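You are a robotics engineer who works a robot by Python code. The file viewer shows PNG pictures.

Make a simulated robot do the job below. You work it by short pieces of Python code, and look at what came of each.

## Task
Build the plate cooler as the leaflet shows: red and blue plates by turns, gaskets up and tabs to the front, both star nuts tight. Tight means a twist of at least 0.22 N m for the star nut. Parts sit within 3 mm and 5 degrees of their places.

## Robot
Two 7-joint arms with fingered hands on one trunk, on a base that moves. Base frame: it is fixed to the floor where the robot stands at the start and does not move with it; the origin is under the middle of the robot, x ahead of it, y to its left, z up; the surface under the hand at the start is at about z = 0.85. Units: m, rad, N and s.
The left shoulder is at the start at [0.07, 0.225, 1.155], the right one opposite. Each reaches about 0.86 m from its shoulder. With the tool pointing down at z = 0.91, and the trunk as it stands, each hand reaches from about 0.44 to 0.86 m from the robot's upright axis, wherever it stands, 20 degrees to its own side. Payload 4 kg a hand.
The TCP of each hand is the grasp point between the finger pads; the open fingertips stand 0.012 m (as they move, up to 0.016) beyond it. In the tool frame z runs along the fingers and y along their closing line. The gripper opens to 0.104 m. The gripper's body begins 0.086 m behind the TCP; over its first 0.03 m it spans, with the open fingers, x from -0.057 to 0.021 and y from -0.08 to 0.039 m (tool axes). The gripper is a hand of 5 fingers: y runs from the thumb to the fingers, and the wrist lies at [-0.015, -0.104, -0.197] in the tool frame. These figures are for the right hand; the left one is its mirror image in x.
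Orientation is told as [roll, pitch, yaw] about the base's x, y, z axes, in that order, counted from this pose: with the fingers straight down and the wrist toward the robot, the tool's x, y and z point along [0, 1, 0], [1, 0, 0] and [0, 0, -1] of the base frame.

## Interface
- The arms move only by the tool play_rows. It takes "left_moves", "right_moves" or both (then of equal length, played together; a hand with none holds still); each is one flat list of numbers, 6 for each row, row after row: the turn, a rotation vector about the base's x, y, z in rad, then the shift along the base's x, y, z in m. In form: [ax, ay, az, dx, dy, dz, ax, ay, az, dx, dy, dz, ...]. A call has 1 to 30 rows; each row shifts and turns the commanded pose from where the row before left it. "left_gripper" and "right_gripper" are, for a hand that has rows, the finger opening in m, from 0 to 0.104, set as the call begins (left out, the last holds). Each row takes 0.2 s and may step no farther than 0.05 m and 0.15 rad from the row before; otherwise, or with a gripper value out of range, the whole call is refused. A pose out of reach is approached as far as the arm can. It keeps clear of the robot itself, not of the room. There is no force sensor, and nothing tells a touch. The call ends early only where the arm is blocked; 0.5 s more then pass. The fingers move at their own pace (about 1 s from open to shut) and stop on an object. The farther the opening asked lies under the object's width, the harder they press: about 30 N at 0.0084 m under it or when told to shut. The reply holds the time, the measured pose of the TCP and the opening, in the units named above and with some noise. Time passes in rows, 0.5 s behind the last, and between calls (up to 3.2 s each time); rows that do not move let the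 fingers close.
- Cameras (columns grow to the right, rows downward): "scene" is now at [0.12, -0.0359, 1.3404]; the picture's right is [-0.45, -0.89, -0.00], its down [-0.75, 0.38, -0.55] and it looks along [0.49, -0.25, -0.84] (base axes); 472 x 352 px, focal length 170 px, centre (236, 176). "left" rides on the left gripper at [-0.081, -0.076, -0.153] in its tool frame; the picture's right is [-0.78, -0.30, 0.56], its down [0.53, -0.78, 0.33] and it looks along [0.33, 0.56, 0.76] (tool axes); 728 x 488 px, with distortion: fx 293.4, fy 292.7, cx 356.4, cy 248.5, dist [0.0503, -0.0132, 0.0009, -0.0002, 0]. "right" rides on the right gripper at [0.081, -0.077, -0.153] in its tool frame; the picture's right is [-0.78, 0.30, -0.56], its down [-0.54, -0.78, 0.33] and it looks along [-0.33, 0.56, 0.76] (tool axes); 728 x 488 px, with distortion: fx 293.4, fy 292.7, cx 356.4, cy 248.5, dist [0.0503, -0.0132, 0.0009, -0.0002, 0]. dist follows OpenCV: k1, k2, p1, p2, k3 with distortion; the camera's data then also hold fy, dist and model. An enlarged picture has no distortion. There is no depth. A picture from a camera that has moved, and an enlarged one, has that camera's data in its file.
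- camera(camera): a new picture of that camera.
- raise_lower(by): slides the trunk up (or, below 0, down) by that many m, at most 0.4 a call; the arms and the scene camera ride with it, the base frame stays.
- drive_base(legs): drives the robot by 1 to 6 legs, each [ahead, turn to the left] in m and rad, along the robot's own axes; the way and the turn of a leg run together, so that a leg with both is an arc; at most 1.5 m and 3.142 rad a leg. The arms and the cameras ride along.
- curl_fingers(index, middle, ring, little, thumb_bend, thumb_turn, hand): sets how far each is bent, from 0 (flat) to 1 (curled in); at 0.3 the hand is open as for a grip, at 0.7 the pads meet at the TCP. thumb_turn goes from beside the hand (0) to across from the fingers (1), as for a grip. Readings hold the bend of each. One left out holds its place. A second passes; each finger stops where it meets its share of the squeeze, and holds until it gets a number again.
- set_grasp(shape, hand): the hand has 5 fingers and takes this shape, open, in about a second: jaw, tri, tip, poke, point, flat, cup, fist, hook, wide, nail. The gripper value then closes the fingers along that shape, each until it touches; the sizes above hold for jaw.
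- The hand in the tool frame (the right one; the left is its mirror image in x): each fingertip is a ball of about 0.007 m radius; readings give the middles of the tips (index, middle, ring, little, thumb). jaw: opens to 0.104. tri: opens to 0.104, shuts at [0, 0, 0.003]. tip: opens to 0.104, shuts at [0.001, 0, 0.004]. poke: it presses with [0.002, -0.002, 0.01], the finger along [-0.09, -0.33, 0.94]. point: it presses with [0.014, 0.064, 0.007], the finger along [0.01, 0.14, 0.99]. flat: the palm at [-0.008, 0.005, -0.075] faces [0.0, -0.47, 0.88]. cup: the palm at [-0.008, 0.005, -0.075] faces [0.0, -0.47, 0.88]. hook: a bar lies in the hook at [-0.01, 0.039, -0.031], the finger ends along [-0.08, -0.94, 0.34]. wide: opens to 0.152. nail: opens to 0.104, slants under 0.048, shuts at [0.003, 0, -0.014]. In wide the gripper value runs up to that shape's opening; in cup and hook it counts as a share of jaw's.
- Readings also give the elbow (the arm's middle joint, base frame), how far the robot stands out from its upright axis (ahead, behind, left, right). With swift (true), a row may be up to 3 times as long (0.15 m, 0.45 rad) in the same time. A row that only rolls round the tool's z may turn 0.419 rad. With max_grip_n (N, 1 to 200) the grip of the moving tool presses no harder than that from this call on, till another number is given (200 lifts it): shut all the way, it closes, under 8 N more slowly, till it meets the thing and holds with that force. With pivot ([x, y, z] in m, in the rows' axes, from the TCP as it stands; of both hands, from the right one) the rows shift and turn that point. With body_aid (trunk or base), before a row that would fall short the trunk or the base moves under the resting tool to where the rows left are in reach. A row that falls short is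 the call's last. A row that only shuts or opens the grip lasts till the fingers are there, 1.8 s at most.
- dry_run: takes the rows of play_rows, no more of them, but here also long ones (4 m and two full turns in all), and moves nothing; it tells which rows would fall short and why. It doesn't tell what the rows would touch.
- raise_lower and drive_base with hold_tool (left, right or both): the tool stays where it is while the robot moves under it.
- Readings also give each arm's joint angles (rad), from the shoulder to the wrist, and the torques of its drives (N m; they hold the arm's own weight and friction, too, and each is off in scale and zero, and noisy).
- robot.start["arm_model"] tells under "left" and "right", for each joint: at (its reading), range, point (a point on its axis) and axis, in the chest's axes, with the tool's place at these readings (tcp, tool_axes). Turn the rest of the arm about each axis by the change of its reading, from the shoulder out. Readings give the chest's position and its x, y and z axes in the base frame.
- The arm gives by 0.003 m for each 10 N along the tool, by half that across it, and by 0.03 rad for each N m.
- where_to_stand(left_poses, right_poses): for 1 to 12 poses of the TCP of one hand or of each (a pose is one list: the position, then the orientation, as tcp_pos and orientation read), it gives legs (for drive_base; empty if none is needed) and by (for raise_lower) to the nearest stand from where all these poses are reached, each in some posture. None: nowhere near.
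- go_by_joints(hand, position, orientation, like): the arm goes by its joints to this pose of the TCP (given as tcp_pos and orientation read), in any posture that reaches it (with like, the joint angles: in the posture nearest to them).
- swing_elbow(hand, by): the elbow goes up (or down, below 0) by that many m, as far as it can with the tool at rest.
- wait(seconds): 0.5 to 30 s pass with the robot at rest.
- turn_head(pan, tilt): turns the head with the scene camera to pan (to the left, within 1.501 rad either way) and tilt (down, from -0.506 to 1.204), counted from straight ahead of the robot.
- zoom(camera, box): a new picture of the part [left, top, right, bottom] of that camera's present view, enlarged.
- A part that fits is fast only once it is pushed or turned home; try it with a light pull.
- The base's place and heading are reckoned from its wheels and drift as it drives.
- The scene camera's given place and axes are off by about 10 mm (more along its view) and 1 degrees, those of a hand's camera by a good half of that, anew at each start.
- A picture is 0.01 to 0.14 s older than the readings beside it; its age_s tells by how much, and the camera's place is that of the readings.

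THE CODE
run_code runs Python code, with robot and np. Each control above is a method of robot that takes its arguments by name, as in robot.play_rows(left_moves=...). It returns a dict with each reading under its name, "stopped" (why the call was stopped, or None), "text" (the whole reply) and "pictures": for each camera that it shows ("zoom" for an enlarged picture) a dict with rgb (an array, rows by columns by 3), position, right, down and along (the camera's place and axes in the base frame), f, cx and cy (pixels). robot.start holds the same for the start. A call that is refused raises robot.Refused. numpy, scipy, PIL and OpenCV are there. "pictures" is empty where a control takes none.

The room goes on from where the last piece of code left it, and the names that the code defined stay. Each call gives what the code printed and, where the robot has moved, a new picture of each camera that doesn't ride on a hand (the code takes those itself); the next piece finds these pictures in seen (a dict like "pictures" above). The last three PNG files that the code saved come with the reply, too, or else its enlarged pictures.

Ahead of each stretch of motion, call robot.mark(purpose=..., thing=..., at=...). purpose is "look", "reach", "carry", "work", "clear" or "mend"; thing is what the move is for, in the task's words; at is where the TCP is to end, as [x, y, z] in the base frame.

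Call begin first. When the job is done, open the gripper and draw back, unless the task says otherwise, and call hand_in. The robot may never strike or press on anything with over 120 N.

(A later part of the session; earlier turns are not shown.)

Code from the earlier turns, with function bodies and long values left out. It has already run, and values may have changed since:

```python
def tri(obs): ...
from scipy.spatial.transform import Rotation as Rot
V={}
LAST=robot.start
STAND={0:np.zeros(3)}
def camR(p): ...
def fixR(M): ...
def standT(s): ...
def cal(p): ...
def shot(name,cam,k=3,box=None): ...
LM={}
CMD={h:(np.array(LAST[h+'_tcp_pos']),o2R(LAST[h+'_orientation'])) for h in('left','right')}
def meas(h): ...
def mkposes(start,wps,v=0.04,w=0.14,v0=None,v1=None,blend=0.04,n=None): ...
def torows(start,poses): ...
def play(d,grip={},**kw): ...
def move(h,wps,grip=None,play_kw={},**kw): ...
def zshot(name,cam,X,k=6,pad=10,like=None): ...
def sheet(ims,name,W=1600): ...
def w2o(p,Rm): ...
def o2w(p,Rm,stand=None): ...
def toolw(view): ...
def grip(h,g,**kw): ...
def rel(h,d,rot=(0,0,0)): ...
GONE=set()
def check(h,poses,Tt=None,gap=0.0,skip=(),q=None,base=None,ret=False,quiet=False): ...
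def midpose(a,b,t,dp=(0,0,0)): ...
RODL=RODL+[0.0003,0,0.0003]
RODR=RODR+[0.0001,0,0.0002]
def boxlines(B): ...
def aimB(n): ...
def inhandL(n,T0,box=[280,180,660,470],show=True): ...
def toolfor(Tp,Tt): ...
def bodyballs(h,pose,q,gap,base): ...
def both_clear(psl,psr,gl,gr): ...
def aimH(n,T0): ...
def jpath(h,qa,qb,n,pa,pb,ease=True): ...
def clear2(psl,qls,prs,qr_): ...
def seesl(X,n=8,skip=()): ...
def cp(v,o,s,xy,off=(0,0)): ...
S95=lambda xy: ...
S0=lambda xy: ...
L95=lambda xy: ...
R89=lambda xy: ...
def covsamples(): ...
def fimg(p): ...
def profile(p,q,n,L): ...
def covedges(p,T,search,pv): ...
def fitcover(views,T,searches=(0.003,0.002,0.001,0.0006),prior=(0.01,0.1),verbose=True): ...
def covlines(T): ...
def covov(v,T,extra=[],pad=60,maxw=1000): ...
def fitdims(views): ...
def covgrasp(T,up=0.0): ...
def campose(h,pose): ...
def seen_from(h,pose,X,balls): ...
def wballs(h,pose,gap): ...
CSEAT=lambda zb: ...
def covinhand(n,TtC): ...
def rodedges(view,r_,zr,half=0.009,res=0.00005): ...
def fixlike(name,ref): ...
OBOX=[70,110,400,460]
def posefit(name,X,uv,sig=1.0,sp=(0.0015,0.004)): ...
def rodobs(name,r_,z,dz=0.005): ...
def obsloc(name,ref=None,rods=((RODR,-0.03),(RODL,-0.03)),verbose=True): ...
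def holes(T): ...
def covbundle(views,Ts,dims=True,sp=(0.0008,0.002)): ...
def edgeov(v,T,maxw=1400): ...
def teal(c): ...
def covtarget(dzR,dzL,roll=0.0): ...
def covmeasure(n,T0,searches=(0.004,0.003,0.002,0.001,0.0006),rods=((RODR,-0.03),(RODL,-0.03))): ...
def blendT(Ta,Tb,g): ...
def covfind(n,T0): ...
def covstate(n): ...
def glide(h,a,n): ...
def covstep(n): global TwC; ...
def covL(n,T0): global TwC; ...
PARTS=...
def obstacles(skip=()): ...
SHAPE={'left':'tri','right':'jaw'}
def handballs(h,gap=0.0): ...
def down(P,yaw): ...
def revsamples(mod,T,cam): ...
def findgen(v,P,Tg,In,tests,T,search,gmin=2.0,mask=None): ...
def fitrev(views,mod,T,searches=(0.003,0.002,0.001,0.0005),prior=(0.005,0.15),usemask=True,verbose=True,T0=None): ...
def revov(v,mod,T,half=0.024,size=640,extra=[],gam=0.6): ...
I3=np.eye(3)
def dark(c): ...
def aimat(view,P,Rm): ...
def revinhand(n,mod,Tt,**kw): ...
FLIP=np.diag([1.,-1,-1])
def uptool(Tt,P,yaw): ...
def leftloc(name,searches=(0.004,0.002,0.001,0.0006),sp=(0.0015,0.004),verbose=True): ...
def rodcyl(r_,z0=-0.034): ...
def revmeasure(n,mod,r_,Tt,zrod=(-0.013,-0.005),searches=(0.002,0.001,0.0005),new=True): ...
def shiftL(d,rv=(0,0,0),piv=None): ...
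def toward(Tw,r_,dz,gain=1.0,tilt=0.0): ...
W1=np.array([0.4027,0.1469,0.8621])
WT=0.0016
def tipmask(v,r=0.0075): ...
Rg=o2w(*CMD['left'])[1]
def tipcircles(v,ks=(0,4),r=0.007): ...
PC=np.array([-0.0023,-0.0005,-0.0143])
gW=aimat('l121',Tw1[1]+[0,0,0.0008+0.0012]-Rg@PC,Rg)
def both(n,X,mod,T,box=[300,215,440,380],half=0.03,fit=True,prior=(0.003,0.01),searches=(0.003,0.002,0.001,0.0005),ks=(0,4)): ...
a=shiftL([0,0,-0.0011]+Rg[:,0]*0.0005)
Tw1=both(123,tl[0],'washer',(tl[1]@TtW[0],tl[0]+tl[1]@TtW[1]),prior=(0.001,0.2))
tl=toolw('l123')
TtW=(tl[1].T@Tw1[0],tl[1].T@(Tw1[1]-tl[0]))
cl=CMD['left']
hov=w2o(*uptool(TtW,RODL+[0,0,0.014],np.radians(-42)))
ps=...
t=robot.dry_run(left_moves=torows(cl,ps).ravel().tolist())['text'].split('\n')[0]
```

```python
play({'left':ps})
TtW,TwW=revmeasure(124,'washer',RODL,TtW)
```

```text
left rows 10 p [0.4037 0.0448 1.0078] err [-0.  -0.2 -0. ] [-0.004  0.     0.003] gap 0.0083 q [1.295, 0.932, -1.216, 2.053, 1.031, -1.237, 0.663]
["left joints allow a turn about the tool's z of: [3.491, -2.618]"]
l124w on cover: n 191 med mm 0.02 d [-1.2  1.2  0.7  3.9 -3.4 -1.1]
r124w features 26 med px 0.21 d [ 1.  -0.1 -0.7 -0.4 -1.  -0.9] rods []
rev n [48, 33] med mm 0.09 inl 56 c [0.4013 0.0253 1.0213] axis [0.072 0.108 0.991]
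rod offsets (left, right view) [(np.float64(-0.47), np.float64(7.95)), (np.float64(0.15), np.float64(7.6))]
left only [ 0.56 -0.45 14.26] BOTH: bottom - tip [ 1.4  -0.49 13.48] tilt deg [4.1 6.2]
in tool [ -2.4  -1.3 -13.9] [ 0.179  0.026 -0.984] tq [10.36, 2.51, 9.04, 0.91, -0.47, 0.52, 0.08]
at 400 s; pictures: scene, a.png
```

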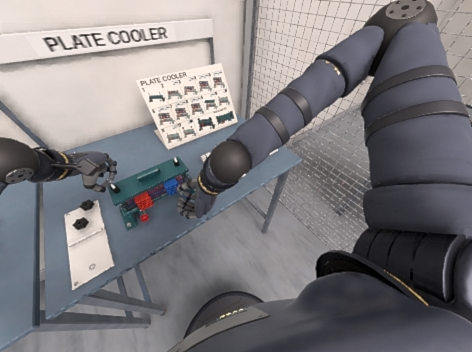

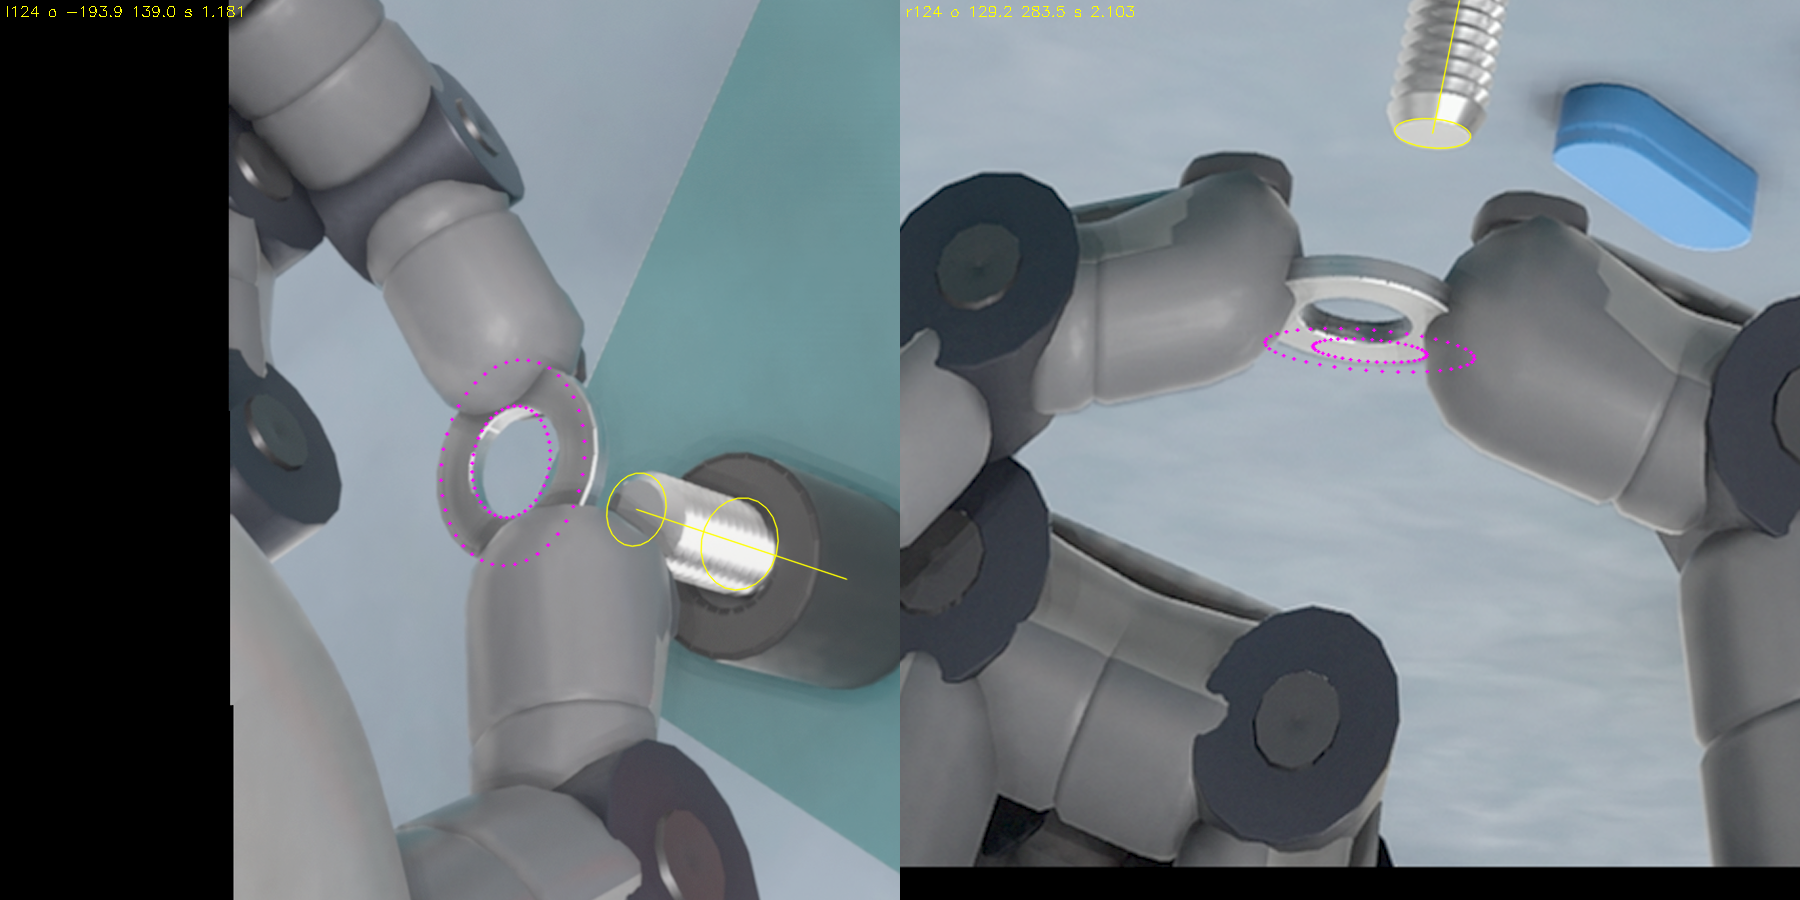

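```python
def click(v,xy):
    M=revov.M[v];return (cal(V[v]),(xy[0]-M[0,2])/M[0,0],(xy[1]-M[1,2])/M[1,1])
X,e=tri([click('l124',(514,462)),click('r124',(457,322))]);print((X-RODL)*1e3,e)
tl=toolw('l124');T0=(I3,X-[0,0,WT]);TtW=(tl[1].T@T0[0],tl[1].T@(T0[1]-tl[0]))
def revmeasure2(n,mod,r_,T0,searches=(0.0008,0.0005,0.0004),prior=(0.0007,0.06),zrod=(-0.013,-0.005),half=0.025):
    a,b='l%s'%n,'r%s'%n;tl=toolw(a)
    T_,s=fitrev([a,b],mod,T0,searches,prior=prior);offs=[rodedges(v,r_,zrod) for v in(a,b)]
    print('rod offsets',[float(round(o[0]*1e3,2)) for o in offs],'bottom - tip',np.round((T_[1]-r_)*1e3,2),'tilt deg',np.round(np.degrees(T_[0][:2,2]),1))
    Tt=(tl[1].T@T_[0],tl[1].T@(T_[1]-tl[0]));print('in tool',np.round(Tt[1]*1e3,1),np.round(Tt[0][:,2],3),'tq',LAST['left_joint torques'])
    sheet([revov(v,mod,T_,half=half,size=900,extra=rodcyl(r_,-0.014)) for v in(a,b)],'a.png',1900);return Tt,T_
TtW,TwW=revmeasure2(124,'washer',RODL,T0)
```

```text
[ 3.1907 -0.238  12.8543] [0.00013781472002816705, 0.00013781472002827866]
rev n [55, 44] med mm 0.07 inl 78 c [0.4033 0.0255 1.019 ] axis [ 0.01  -0.056  0.998]
rod offsets [-0.47, 0.15] bottom - tip [ 3.39 -0.24 11.17] tilt deg [ 0.5 -3.2]
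in tool [ -1.   -0.1 -11.5] [ 0.014  0.09  -0.996] tq [10.36, 2.51, 9.04, 0.91, -0.47, 0.52, 0.08]
at 400 s; pictures: a.png
```

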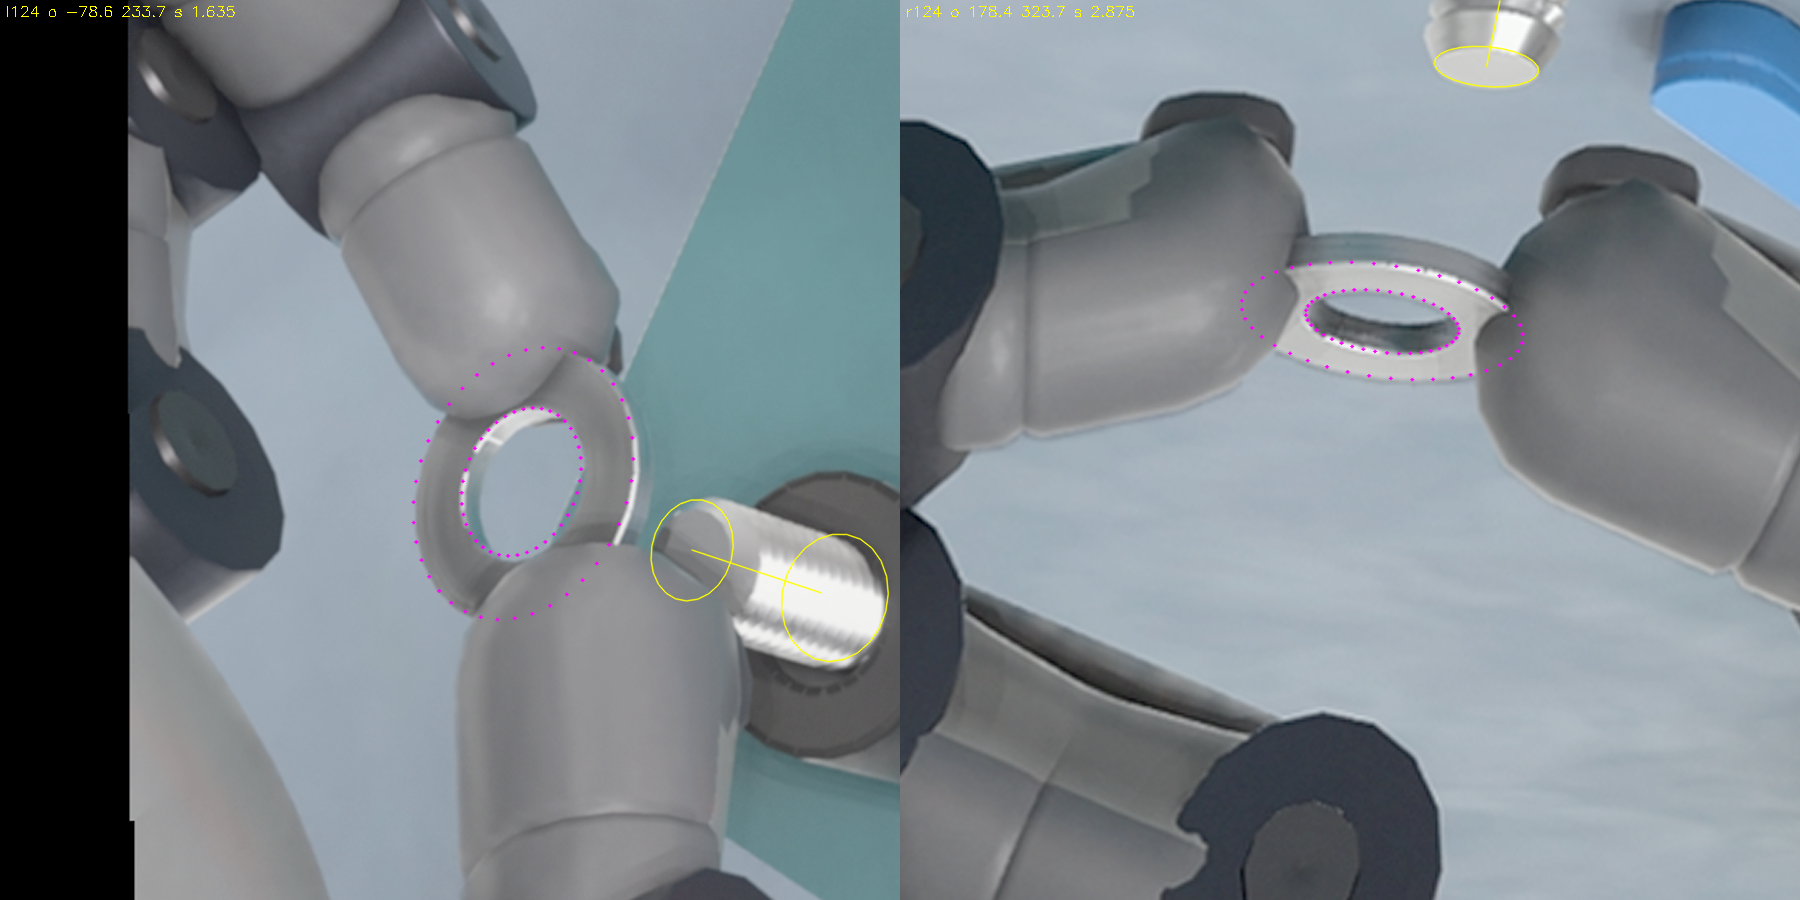

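```python
def nudgecam(v,dw):
    p=V[v];Rc=standT(STAND[p['stand']])[0]@fixR(camR(p));p['d']=p['d'].copy();p['d'][:3]+=Rc.T@dw
def onrod(v,r_,zrod,lim=0.0008):
    off,w,a=rodedges(v,r_,zrod)
    if abs(off)<lim:nudgecam(v,-off*a)
    else:print(v,'rod outline not found',off)
def revshots(n,r_,zl=(-0.013,-0.005),zr=(-0.013,-0.005)):
    a,b='l%s'%n,'r%s'%n
    shot(a+'w','left',3,[250,60,728,488]);leftloc(a+'w',verbose=False);shot(a,'left',6,[290,215,500,380]);V[a]['d']=V[a+'w']['d'].copy()
    shot(b+'w','right',3,OBOX);obsloc(b+'w',rods=(),verbose=False);zshot(b,'right',np.array([r_+[0,0,0.04],r_-[0,0,0.03]]),6,pad=25);fixlike(b,b+'w')
    if zl:onrod(a,r_,zl)
    if zr:onrod(b,r_,zr)
def revnext(n,mod,r_,Tt,zl=(-0.013,-0.005),zr=(-0.013,-0.005),**kw):
    revshots(n,r_,zl,zr);a,b='l%s'%n,'r%s'%n;tl=toolw(a);T0=(tl[1]@Tt[0],tl[0]+tl[1]@Tt[1]);best_=None;ray_=T0[1]-cal(V[a])['position'];ray_/=np.linalg.norm(ray_)
    for s_ in(0,0.0008,-0.0008,0.0016,-0.0016):
        T_,s=fitrev([a,b],mod,(T0[0],T0[1]+ray_*s_),(0.0008,0.0005,0.0004),prior=(0.0007,0.05),verbose=False)
        if best_ is None or s>best_[1]:best_=(T_,s)
    return revmeasure2(n,mod,r_,best_[0],searches=(0.0005,0.0004),**kw)
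onrod('l124',RODL,(-0.013,-0.005));onrod('r124',RODL,(-0.013,-0.005));TtW,TwW=revmeasure2(124,'washer',RODL,TwW)
move('left',[toward(TwW,RODL,0.008,0.9,0.7),toward(TwW,RODL,0.002,0.9,0.7)],v=0.005,v0=0.004,v1=0.003,blend=0.002)
TtW,TwW=revnext(125,'washer',RODL,TtW)
```

```text
rev n [56, 46] med mm 0.09 inl 74 c [0.4029 0.0252 1.0191] axis [ 0.005 -0.054  0.999]
rod offsets [0.0, 0.0] bottom - tip [ 3.   -0.59 11.35] tilt deg [ 0.3 -3.1]
in tool [ -1.2  -0.5 -11.7] [ 0.013  0.085 -0.996] tq [10.36, 2.51, 9.04, 0.91, -0.47, 0.52, 0.08]
left rows 3 p [0.4023 0.0448 0.9989] err [ 1.2 -0.2  0.5] [0.003 0.003 0.002] gap 0.0078 q [1.258, 0.958, -1.213, 2.073, 1.009, -1.189, 0.679]
["left joints allow a turn about the tool's z of: [3.491, -2.269]"]
rev n [57, 55] med mm 0.10 inl 80 c [0.3991 0.0269 1.0101] axis [-0.071  0.024  0.997]
rod offsets [0.0, 0.03] bottom - tip [-0.76  1.13  2.31] tilt deg [-4.1  1.4]
in tool [ -1.5  -1.4 -11.9] [ 0.002  0.004 -1.   ] tq [10.91, 2.67, 8.78, 1.06, -0.5, 0.53, 0.11]
at 401 s; pictures: scene, a.png
```

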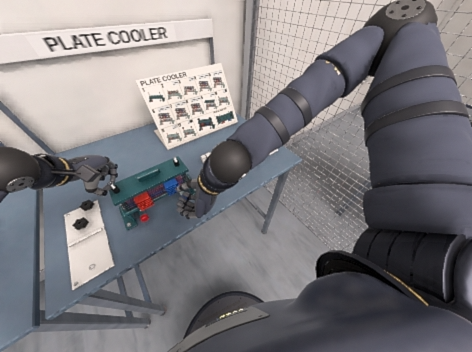

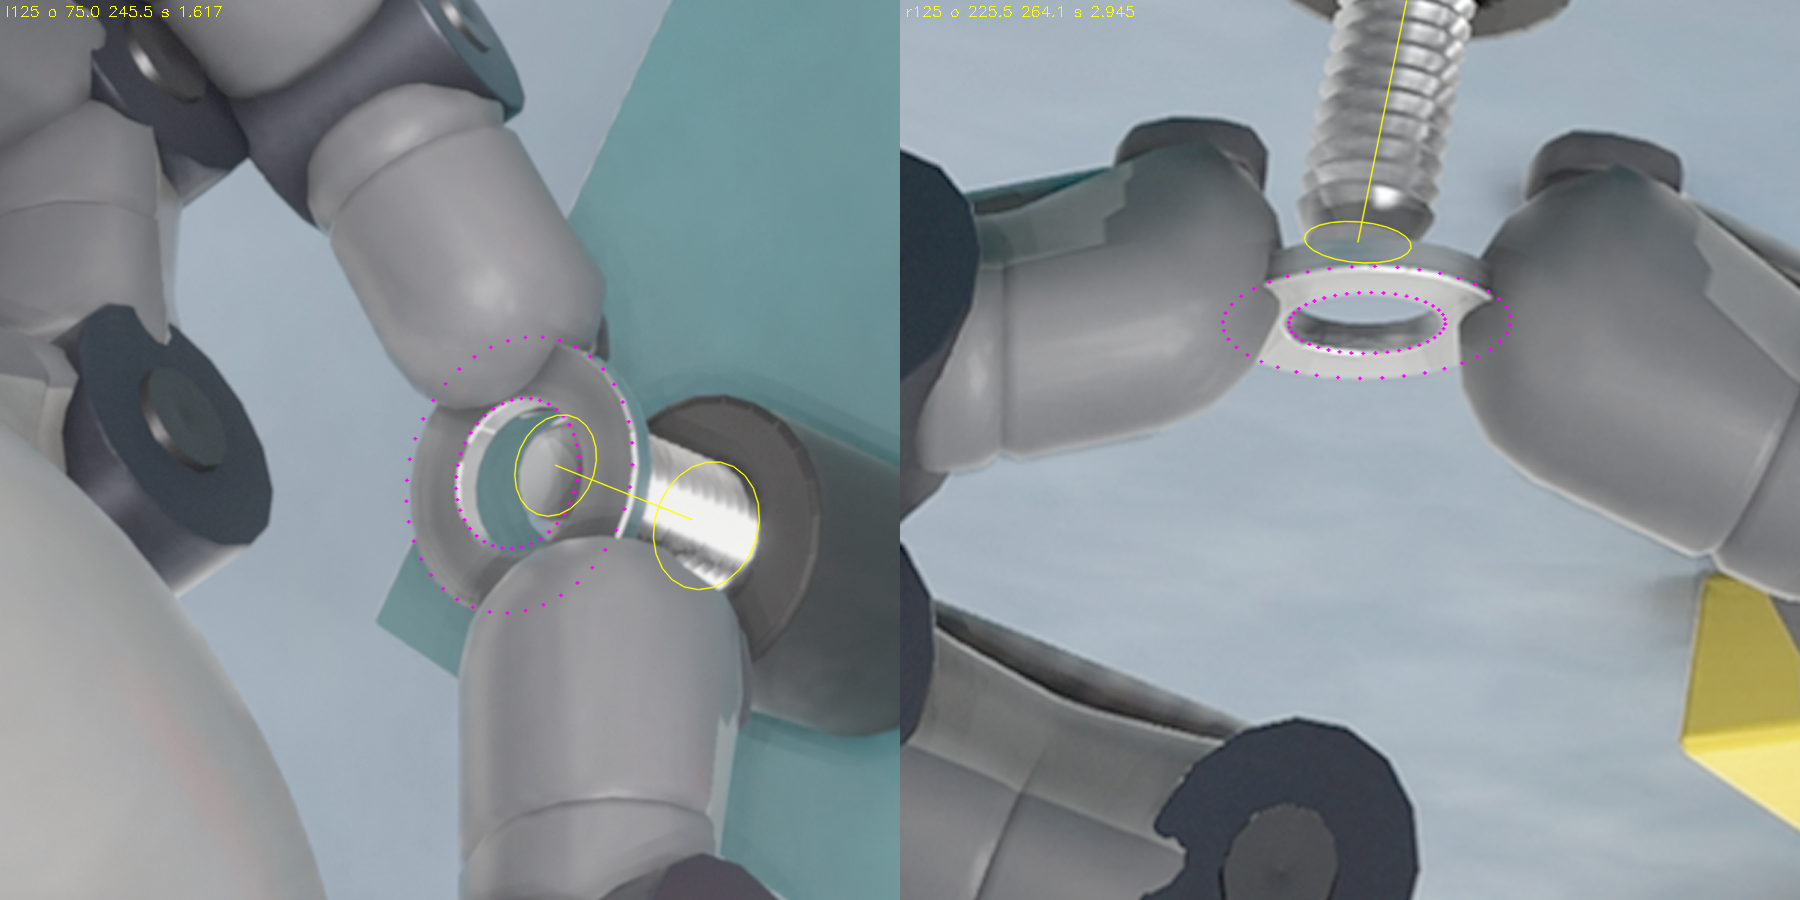

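```python
import inspect
robot.mark(purpose='carry',thing='washer 1',at=[0.402,0.044,0.992])
move('left',[toward(TwW,RODL,0.001,0.85),toward(TwW,RODL,-0.004,0.85)],v=0.003,v0=0.002,v1=0.003,blend=0.0005)
TtW,TwW=revnext(126,'washer',RODL,TtW)
```

```text
left rows 3 p [0.4011 0.0449 0.9917] err [-0.6  0.9 -0.4] [0.003 0.003 0.002] gap 0.0078 q [1.246, 0.955, -1.218, 2.07, 0.993, -1.18, 0.682]
["left joints allow a turn about the tool's z of: [3.491, -2.269]"]
l126 rod outline not found 0.002175
rev n [45, 38] med mm 0.09 inl 67 c [0.3998 0.0262 1.0032] axis [-0.064  0.02   0.998]
rod offsets [2.17, 0.0] bottom - tip [-0.12  0.41 -4.56] tilt deg [-3.7  1.1]
in tool [ -0.8  -1.1 -10.7] [-0.001  0.006 -1.   ] tq [10.43, 2.25, 9.0, 0.91, -0.4, 0.48, 0.05]
at 402 s; pictures: scene, a.png
```

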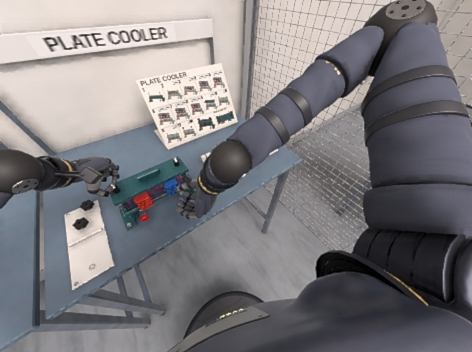

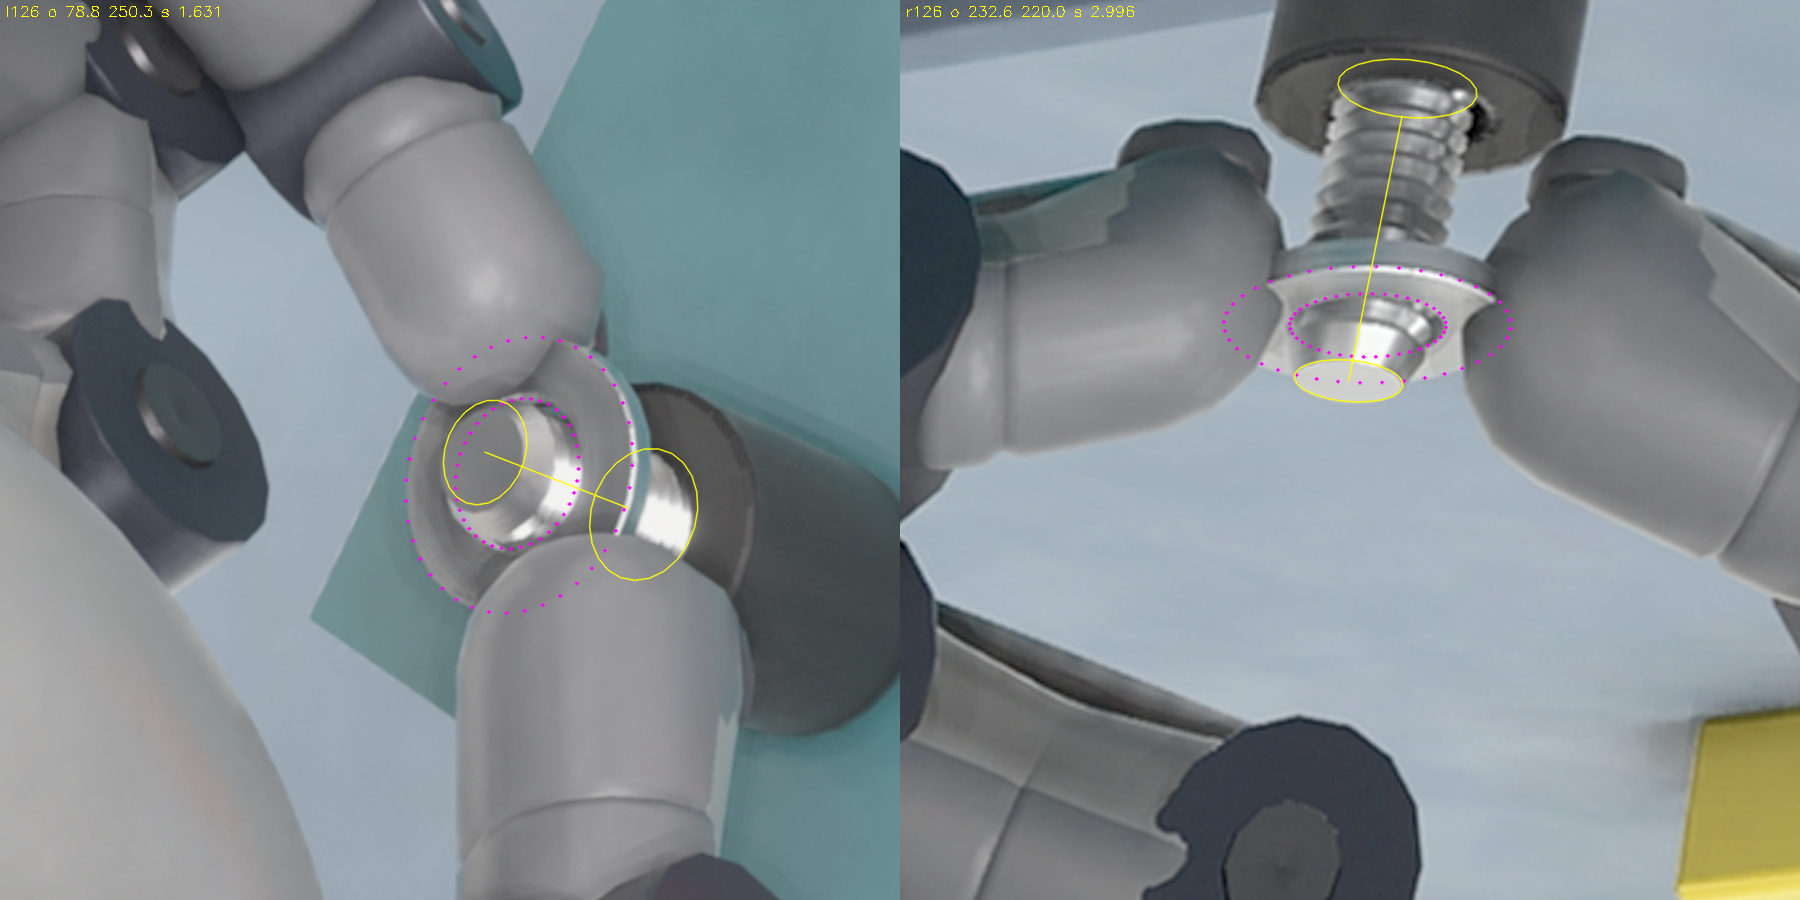

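```python
robot.mark(purpose='clear',thing='washer 1',at=[0.402,0.044,0.992])
grip('left',0.026)
revshots(127,RODL,None,None)
Tseat=(np.eye(3),RODL+[0,0,-0.0142])
sheet([revov(v,'washer',Tseat,half=0.03,size=900) for v in('l127','r127')],'a.png',1900)
print(LAST['left_fingertips'])
```

```text
left rows 1 p [0.4012 0.045  0.9918] err [-0.5  1.  -0.3] [0.003 0.003 0.002] gap 0.0266 q [1.246, 0.955, -1.218, 2.07, 0.993, -1.18, 0.682]
["left joints allow a turn about the tool's z of: [3.491, -2.269]"]
tips [[-0.002, 0.0191, -0.0144], [0.0098, -0.0038, -0.0466], [0.0252, -0.0064, -0.0561], [0.0352, -0.0087, -0.0642], [-0.0015, -0.0208, -0.0152]] bend [0.71, 0.93, 0.95, 0.97, 0.5, 1.0]
[[-0.002, 0.0191, -0.0144], [0.0098, -0.0038, -0.0466], [0.0252, -0.0064, -0.0561], [0.0352, -0.0087, -0.0642], [-0.0015, -0.0208, -0.0152]]
at 403 s; pictures: scene, a.png
```

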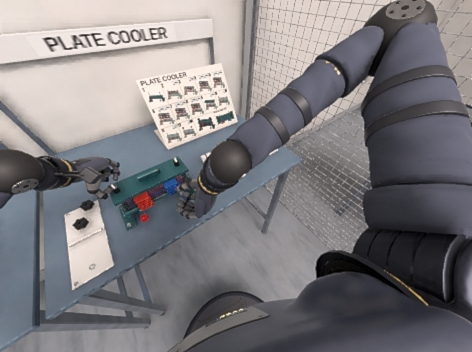

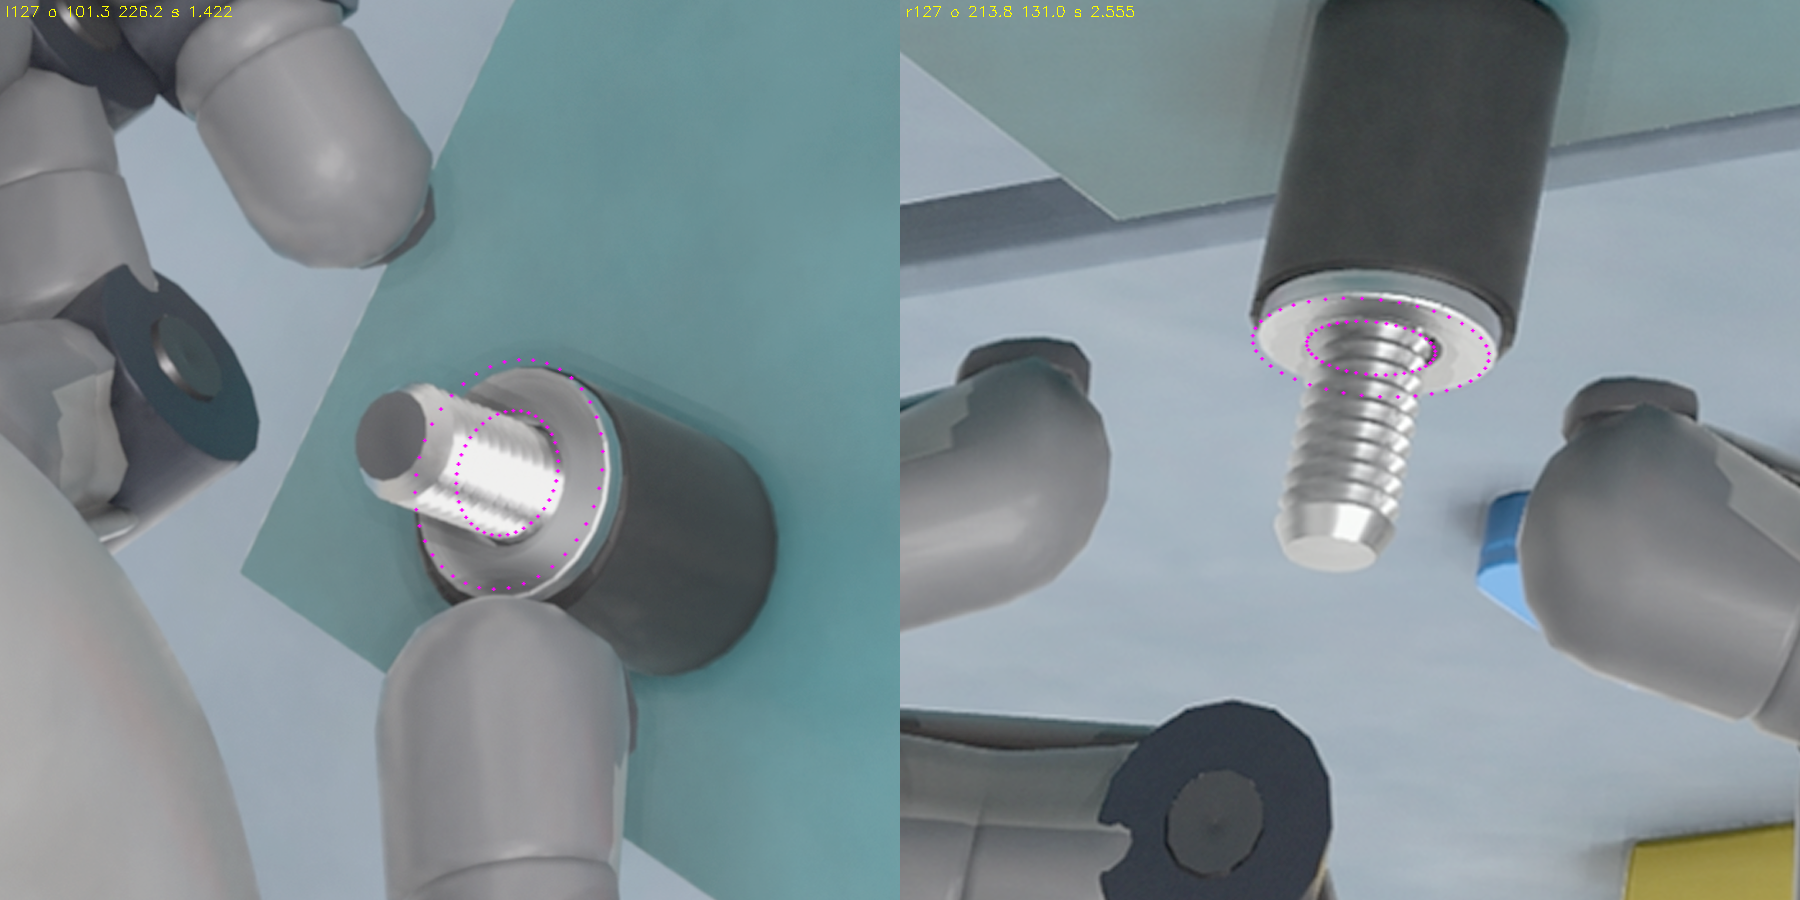

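```python
for n in range(117,128):
    v='l%d'%n
    if v in V:
        p,Rm=toolw(v);st=V[v]['st'];print(v,np.round(p,4),'yaw %.1f'%np.degrees(np.arctan2(Rm[1,1],Rm[0,1])),'z',np.round(Rm[:,2],3),st['left_shape'],st['left_finger_gap'],st['left_tcp_pos'],st['left_joint angles'],st['time_s'] if 'time_s' in st else '')
print(PARTS,GONE,PC,LM.keys(),SHAPE)
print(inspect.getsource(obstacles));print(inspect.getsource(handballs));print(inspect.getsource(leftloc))
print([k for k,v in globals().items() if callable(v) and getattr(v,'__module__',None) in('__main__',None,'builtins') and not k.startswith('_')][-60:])
```

```text
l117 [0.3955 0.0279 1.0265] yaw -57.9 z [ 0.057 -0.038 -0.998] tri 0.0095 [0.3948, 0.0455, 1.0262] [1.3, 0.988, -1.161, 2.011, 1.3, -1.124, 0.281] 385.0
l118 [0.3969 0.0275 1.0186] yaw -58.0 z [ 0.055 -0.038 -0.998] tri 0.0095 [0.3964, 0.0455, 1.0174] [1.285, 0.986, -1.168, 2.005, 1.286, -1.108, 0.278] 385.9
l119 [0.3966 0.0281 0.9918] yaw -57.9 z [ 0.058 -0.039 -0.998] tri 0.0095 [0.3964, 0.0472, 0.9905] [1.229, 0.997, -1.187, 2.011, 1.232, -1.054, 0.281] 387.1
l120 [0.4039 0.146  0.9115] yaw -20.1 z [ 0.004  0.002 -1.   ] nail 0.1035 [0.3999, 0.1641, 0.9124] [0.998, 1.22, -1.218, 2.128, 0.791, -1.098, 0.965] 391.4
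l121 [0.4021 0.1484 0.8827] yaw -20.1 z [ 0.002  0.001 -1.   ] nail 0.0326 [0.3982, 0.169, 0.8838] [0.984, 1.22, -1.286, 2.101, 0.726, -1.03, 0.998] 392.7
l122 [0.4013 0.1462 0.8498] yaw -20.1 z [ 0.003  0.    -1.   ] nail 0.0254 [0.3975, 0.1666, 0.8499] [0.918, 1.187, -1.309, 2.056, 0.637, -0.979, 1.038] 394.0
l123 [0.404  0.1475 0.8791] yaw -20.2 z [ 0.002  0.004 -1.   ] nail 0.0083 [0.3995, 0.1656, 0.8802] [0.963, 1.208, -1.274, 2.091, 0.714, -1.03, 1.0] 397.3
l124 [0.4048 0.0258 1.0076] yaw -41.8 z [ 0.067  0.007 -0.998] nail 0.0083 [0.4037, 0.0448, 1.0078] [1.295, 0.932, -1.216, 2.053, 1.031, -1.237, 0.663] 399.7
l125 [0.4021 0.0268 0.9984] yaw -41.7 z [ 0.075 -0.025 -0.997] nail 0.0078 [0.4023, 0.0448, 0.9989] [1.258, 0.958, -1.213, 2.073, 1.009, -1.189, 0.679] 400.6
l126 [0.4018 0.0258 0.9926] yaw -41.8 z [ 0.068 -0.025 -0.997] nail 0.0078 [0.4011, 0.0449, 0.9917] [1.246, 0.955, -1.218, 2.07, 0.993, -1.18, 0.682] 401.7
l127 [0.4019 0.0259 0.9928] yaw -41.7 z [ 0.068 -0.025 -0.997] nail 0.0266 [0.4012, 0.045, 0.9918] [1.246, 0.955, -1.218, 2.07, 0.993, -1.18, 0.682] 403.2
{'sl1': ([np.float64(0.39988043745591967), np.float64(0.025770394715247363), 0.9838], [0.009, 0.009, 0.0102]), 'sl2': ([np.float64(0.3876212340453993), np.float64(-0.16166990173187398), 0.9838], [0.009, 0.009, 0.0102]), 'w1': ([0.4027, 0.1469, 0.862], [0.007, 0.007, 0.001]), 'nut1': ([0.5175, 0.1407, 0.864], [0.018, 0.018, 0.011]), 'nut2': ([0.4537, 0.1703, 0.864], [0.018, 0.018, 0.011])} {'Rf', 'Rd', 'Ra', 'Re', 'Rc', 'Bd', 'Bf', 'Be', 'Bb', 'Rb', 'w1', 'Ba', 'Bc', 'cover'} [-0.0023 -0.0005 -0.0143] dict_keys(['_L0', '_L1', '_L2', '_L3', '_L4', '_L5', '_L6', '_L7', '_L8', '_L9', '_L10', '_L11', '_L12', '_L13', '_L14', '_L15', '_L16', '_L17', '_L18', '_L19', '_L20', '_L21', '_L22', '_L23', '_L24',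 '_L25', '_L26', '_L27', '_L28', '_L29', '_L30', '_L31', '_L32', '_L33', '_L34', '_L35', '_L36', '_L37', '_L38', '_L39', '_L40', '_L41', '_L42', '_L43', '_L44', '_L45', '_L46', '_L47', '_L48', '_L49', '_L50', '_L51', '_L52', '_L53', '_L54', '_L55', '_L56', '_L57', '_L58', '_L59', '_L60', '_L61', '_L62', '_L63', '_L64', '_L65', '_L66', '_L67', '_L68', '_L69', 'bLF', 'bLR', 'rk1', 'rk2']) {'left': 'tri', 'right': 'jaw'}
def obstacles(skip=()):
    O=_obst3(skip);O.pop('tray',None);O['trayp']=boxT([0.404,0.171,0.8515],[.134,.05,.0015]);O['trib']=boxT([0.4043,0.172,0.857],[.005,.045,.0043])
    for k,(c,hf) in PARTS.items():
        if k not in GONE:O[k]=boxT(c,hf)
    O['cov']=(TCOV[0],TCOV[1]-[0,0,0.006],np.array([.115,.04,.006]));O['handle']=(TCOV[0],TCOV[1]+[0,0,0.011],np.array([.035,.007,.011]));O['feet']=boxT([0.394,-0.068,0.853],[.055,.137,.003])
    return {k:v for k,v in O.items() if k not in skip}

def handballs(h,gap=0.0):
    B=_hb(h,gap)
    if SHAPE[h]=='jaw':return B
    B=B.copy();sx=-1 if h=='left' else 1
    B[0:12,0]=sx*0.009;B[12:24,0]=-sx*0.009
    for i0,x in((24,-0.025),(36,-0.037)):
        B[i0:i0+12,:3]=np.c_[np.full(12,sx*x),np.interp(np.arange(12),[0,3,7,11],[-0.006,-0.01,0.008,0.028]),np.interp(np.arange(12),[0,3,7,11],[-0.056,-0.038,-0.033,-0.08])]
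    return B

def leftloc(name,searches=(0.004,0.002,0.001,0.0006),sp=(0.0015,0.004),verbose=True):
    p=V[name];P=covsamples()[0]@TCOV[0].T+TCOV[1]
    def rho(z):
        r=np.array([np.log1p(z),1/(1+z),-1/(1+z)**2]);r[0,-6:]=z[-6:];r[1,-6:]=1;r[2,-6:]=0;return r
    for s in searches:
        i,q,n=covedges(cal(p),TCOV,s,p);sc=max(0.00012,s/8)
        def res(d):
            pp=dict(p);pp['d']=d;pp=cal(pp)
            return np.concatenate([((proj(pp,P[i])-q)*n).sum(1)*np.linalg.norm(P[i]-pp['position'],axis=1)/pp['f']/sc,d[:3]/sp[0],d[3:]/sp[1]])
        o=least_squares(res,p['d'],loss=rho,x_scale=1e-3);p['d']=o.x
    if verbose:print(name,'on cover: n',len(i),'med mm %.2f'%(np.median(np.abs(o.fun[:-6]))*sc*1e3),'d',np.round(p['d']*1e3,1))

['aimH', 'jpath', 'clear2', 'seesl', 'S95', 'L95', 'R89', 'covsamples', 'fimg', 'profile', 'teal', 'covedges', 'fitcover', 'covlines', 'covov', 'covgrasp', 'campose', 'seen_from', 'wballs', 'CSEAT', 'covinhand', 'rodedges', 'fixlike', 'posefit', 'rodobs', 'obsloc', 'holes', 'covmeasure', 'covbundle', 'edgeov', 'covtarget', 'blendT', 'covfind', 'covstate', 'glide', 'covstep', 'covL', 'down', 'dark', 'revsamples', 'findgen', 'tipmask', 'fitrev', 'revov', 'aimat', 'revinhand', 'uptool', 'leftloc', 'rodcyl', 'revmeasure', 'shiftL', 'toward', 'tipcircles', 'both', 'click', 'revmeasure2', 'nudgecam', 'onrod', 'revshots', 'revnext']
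at 403 s; pictures: none, as the robot has not moved
```

```python
W2=np.array([0.3012,0.1784,0.853])
p0,R0=o2w(*CMD['left'])
for yw in(-50,-42,-30,-20,-10,0):
    Rg=down(W2,np.radians(yw))[1];pg=W2+[0,0,0.0085]-Rg@PC
    wps=[w2o(p0+[0,0,0.03],R0),w2o(np.array([0.35,0.12,1.01]),midpose((p0,R0),(pg,Rg),0.5)[1]),w2o(pg+[0,0,0.06],Rg),w2o(pg+[0,0,0.018],Rg)]
    print(yw);check('left',mkposes(CMD['left'],wps,v=0.04),gap=0.026)
```

```text
-50
rows 10 near: [('hand', 'trayp', 1, 9), ('hand', 'rodL', 1, 1), ('hand', 'table', 3, 9), ('hand', 'sl1', 11, 0), ('hand', 'cov', 29, 0), ('hand', 'handle', 39, 0), ('hand', 'stack', 40, 0)]
  ik err max 0.0000 margin 0.18 q end [ 0.83  1.51 -1.32  2.27  0.96 -0.62  0.4 ]
-42
rows 10 near: [('hand', 'trayp', 1, 9), ('hand', 'rodL', 1, 1), ('hand', 'table', 3, 9), ('hand', 'sl1', 11, 0), ('hand', 'cov', 29, 0), ('hand', 'handle', 39, 0), ('hand', 'stack', 40, 0)]
  ik err max 0.0000 margin 0.14 q end [ 0.82  1.5  -1.32  2.31  0.77 -0.68  0.68]
-30
rows 10 near: [('hand', 'trayp', 1, 9), ('hand', 'rodL', 2, 1), ('hand', 'table', 3, 9), ('hand', 'sl1', 11, 0), ('hand', 'cov', 29, 0), ('hand', 'handle', 39, 0), ('hand', 'stack', 40, 0)]
  ik err max 0.0000 margin 0.09 q end [ 0.81  1.47 -1.33  2.37  0.57 -0.84  1.01]
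-20
rows 10 near: [('hand', 'trayp', 1, 9), ('hand', 'rodL', 2, 1), ('hand', 'table', 3, 9), ('hand', 'sl1', 11, 0), ('hand', 'cov', 29, 0), ('hand', 'handle', 39, 0), ('hand', 'stack', 40, 0)]
  ik err max 0.0000 margin 0.06 q end [ 0.81  1.43 -1.34  2.4   0.47 -1.    1.23]
-10
rows 10 near: [('hand', 'trayp', 1, 9), ('hand', 'rodL', 2, 1), ('hand', 'table', 3, 9), ('hand', 'sl1', 11, 0), ('hand', 'cov', 29, 0), ('hand', 'handle', 39, 0), ('hand', 'stack', 40, 0)]
  ik err max 0.0000 margin 0.03 q end [ 0.82  1.38 -1.35  2.43  0.42 -1.17  1.42]
0
rows 10 near: [('hand', 'trayp', 1, 9), ('hand', 'rodL', 2, 1), ('hand', 'table', 3, 9), ('hand', 'sl1', 11, 0), ('hand', 'cov', 30, 0), ('hand', 'handle', 39, 0), ('hand', 'stack', 41, 0)]
  ik err max 0.0000 margin 0.02 q end [ 0.85  1.31 -1.38  2.44  0.4  -1.35  1.59]
at 403 s; pictures: none, as the robot has not moved
```

```python
YW2=np.radians(-50);Rg=down(W2,YW2)[1];pg=W2+[0,0,0.0085]-Rg@PC
robot.mark(purpose='reach',thing='washer 2',at=[float(x) for x in w2o(pg,Rg)[0]])
wps=[w2o(p0+[0,0,0.04],R0),w2o(np.array([0.34,0.135,1.0]),midpose((p0,R0),(pg,Rg),0.6)[1]),w2o(pg+[0,0,0.06],Rg),w2o(pg+[0,0,0.018],Rg)]
ps=mkposes(CMD['left'],wps,v=0.04,v0=0.015,v1=0.008,blend=0.025);check('left',ps,gap=0.026)
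play({'left':ps})
shot('l128','left',6,[300,215,500,400])
TW2,s=fitrev(['l128'],'washer',(np.eye(3),W2.copy()),searches=(0.004,0.002,0.001,0.0005),prior=(0.003,0.02))
tl=toolw('l128');print('in tool',np.round(tl[1].T@(TW2[1]-tl[0])*1e3,1),LAST['left_fingertips'])
sheet([revov('l128','washer',TW2,half=0.035,size=1000,extra=tipcircles('l128'))],'a.png')
```

```text
rows 11 near: [('hand', 'trayp', 1, 10), ('hand', 'table', 3, 10), ('hand', 'rodL', 5, 0), ('hand', 'sl1', 7, 0), ('hand', 'cov', 27, 0), ('hand', 'handle', 36, 0), ('hand', 'stack', 38, 0)]
  ik err max 0.0000 margin 0.18 q end [ 0.83  1.51 -1.31  2.27  0.96 -0.62  0.4 ]
left rows 11 p [0.2993 0.194  0.865 ] err [ 0.6 -0.6 -0.2] [-0.054 -0.054 -0.731] gap 0.0266 q [0.853, 1.504, -1.342, 2.272, 0.942, -0.62, 0.415]
["left joints allow a turn about the tool's z of: [3.491, -2.269]"]
Traceback (most recent call last):
  File "code230", line 5, in <module>
    play({'left':ps})
    ~~~~^^^^^^^^^^^^^
  File "code21", line 58, in play
    if r.get('stopped') or bad: raise RuntimeError('move fell short')
                                ^^^^^^^^^^^^^^^^^^^^^^^^^^^^^^^^^^^^^
RuntimeError: move fell short
at 406 s; pictures: scene
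```

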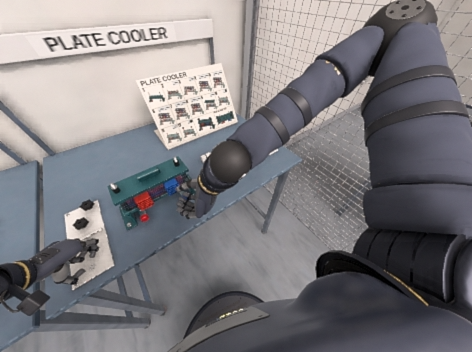

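```python
R0=np.array([[0,1,0],[1,0,0],[0,0,-1.]])
pm,Rm_=meas('left');print(np.round((pm-CMD['left'][0])*1e3,1),Rot.from_matrix(Rm_@CMD['left'][1].T).as_rotvec())
shot('l128','left',6,[300,215,500,400])
TW2,s=fitrev(['l128'],'washer',(np.eye(3),W2.copy()),searches=(0.004,0.002,0.001,0.0005),prior=(0.003,0.02))
tl=toolw('l128');print('in tool',np.round(tl[1].T@(TW2[1]-tl[0])*1e3,1),LAST['left_fingertips'])
sheet([revov('l128','washer',TW2,half=0.035,size=1000,extra=tipcircles('l128'))],'a.png')
```

```text
[ 0.6 -0.6 -0.2] [-0.0002 -0.0042  0.0006]
rev n [77] med mm 0.09 inl 60 c [0.3004 0.1786 0.8538] axis [0.022 0.003 1.   ]
in tool [-2.6 -2.9 11.6] [[-0.002, 0.0191, -0.0144], [0.0098, -0.0038, -0.0466], [0.0254, -0.0068, -0.0548], [0.036, -0.0093, -0.062], [-0.0015, -0.0208, -0.0152]]
at 406 s; pictures: a.png
```

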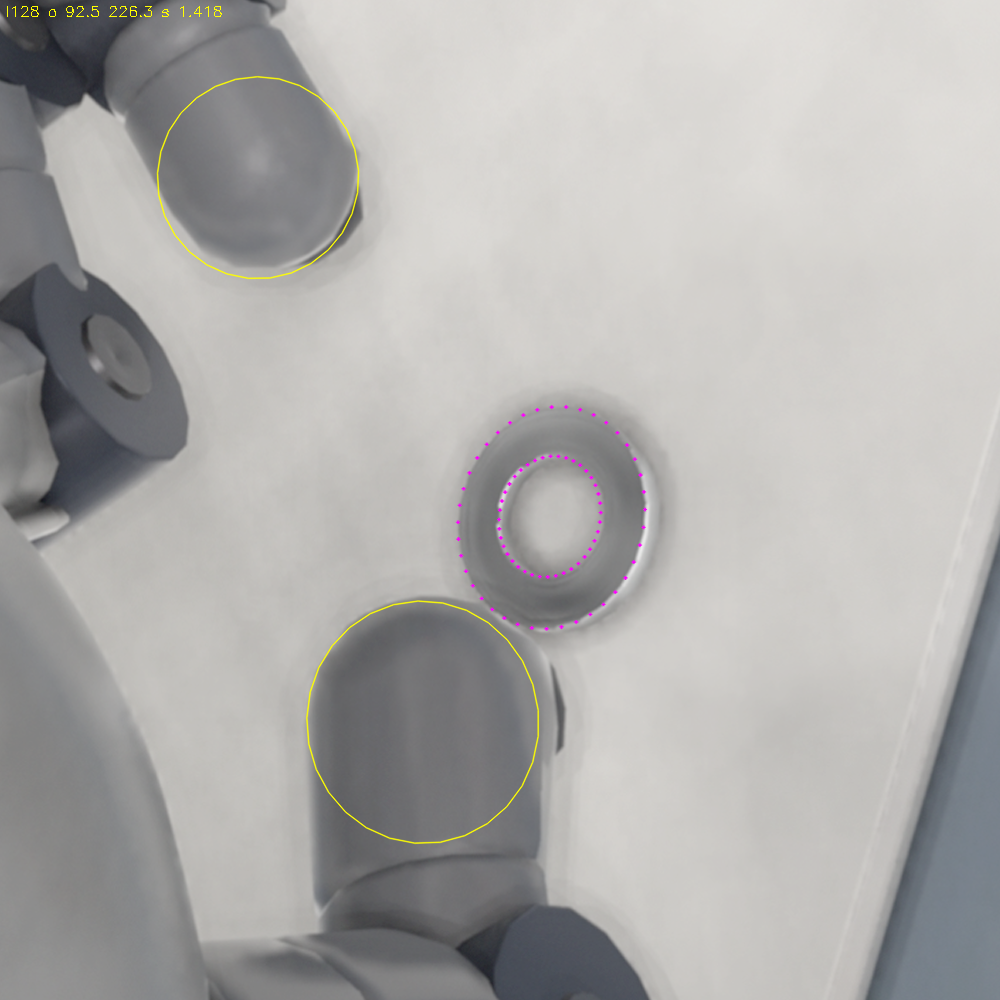

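```python
tgt=np.array([-0.0019,-0.0007,-0.0062]);dW=TW2[1]-(tl[0]+tl[1]@tgt);print(np.round(dW*1e3,1))
move('left',[shiftL(dW*[1,1,0.45]),shiftL(dW)],v=0.006,v0=0.005,v1=0.002,blend=0.002)
shot('l129','left',6,[300,215,500,400])
TW2b,s=fitrev(['l129'],'washer',TW2,searches=(0.003,0.002,0.001,0.0005),prior=(0.002,0.02))
tl=toolw('l129');print('in tool',np.round(tl[1].T@(TW2b[1]-tl[0])*1e3,1),LAST['left_fingertips'],LAST['left_joint torques'],V['l128']['st']['left_joint torques'])
sheet([revov('l129','washer',TW2b,half=0.03,size=1000,extra=tipcircles('l129'))],'a.png')
```

```text
[ -1.8   1.2 -17.8]
left rows 4 p [0.2968 0.1944 0.8483] err [-0.1 -1.4  0.9] [-0.    -0.004  0.001] gap 0.0266 q [0.819, 1.489, -1.363, 2.25, 0.878, -0.585, 0.445]
["left joints allow a turn about the tool's z of: [0.0, -2.269]"]
rev n [80] med mm 0.03 inl 73 c [0.2989 0.1783 0.8535] axis [0.012 0.004 1.   ]
in tool [-2.8 -0.7 -5.3] [[-0.002, 0.0191, -0.0144], [0.0098, -0.0038, -0.0466], [0.0254, -0.0068, -0.0548], [0.036, -0.0093, -0.062], [-0.0015, -0.0208, -0.0152]] [4.72, 7.95, 7.52, 2.18, -0.26, 0.48, 0.05] [4.84, 8.34, 7.04, 2.24, -0.15, 0.55, -0.03]
at 407 s; pictures: scene, a.png
```

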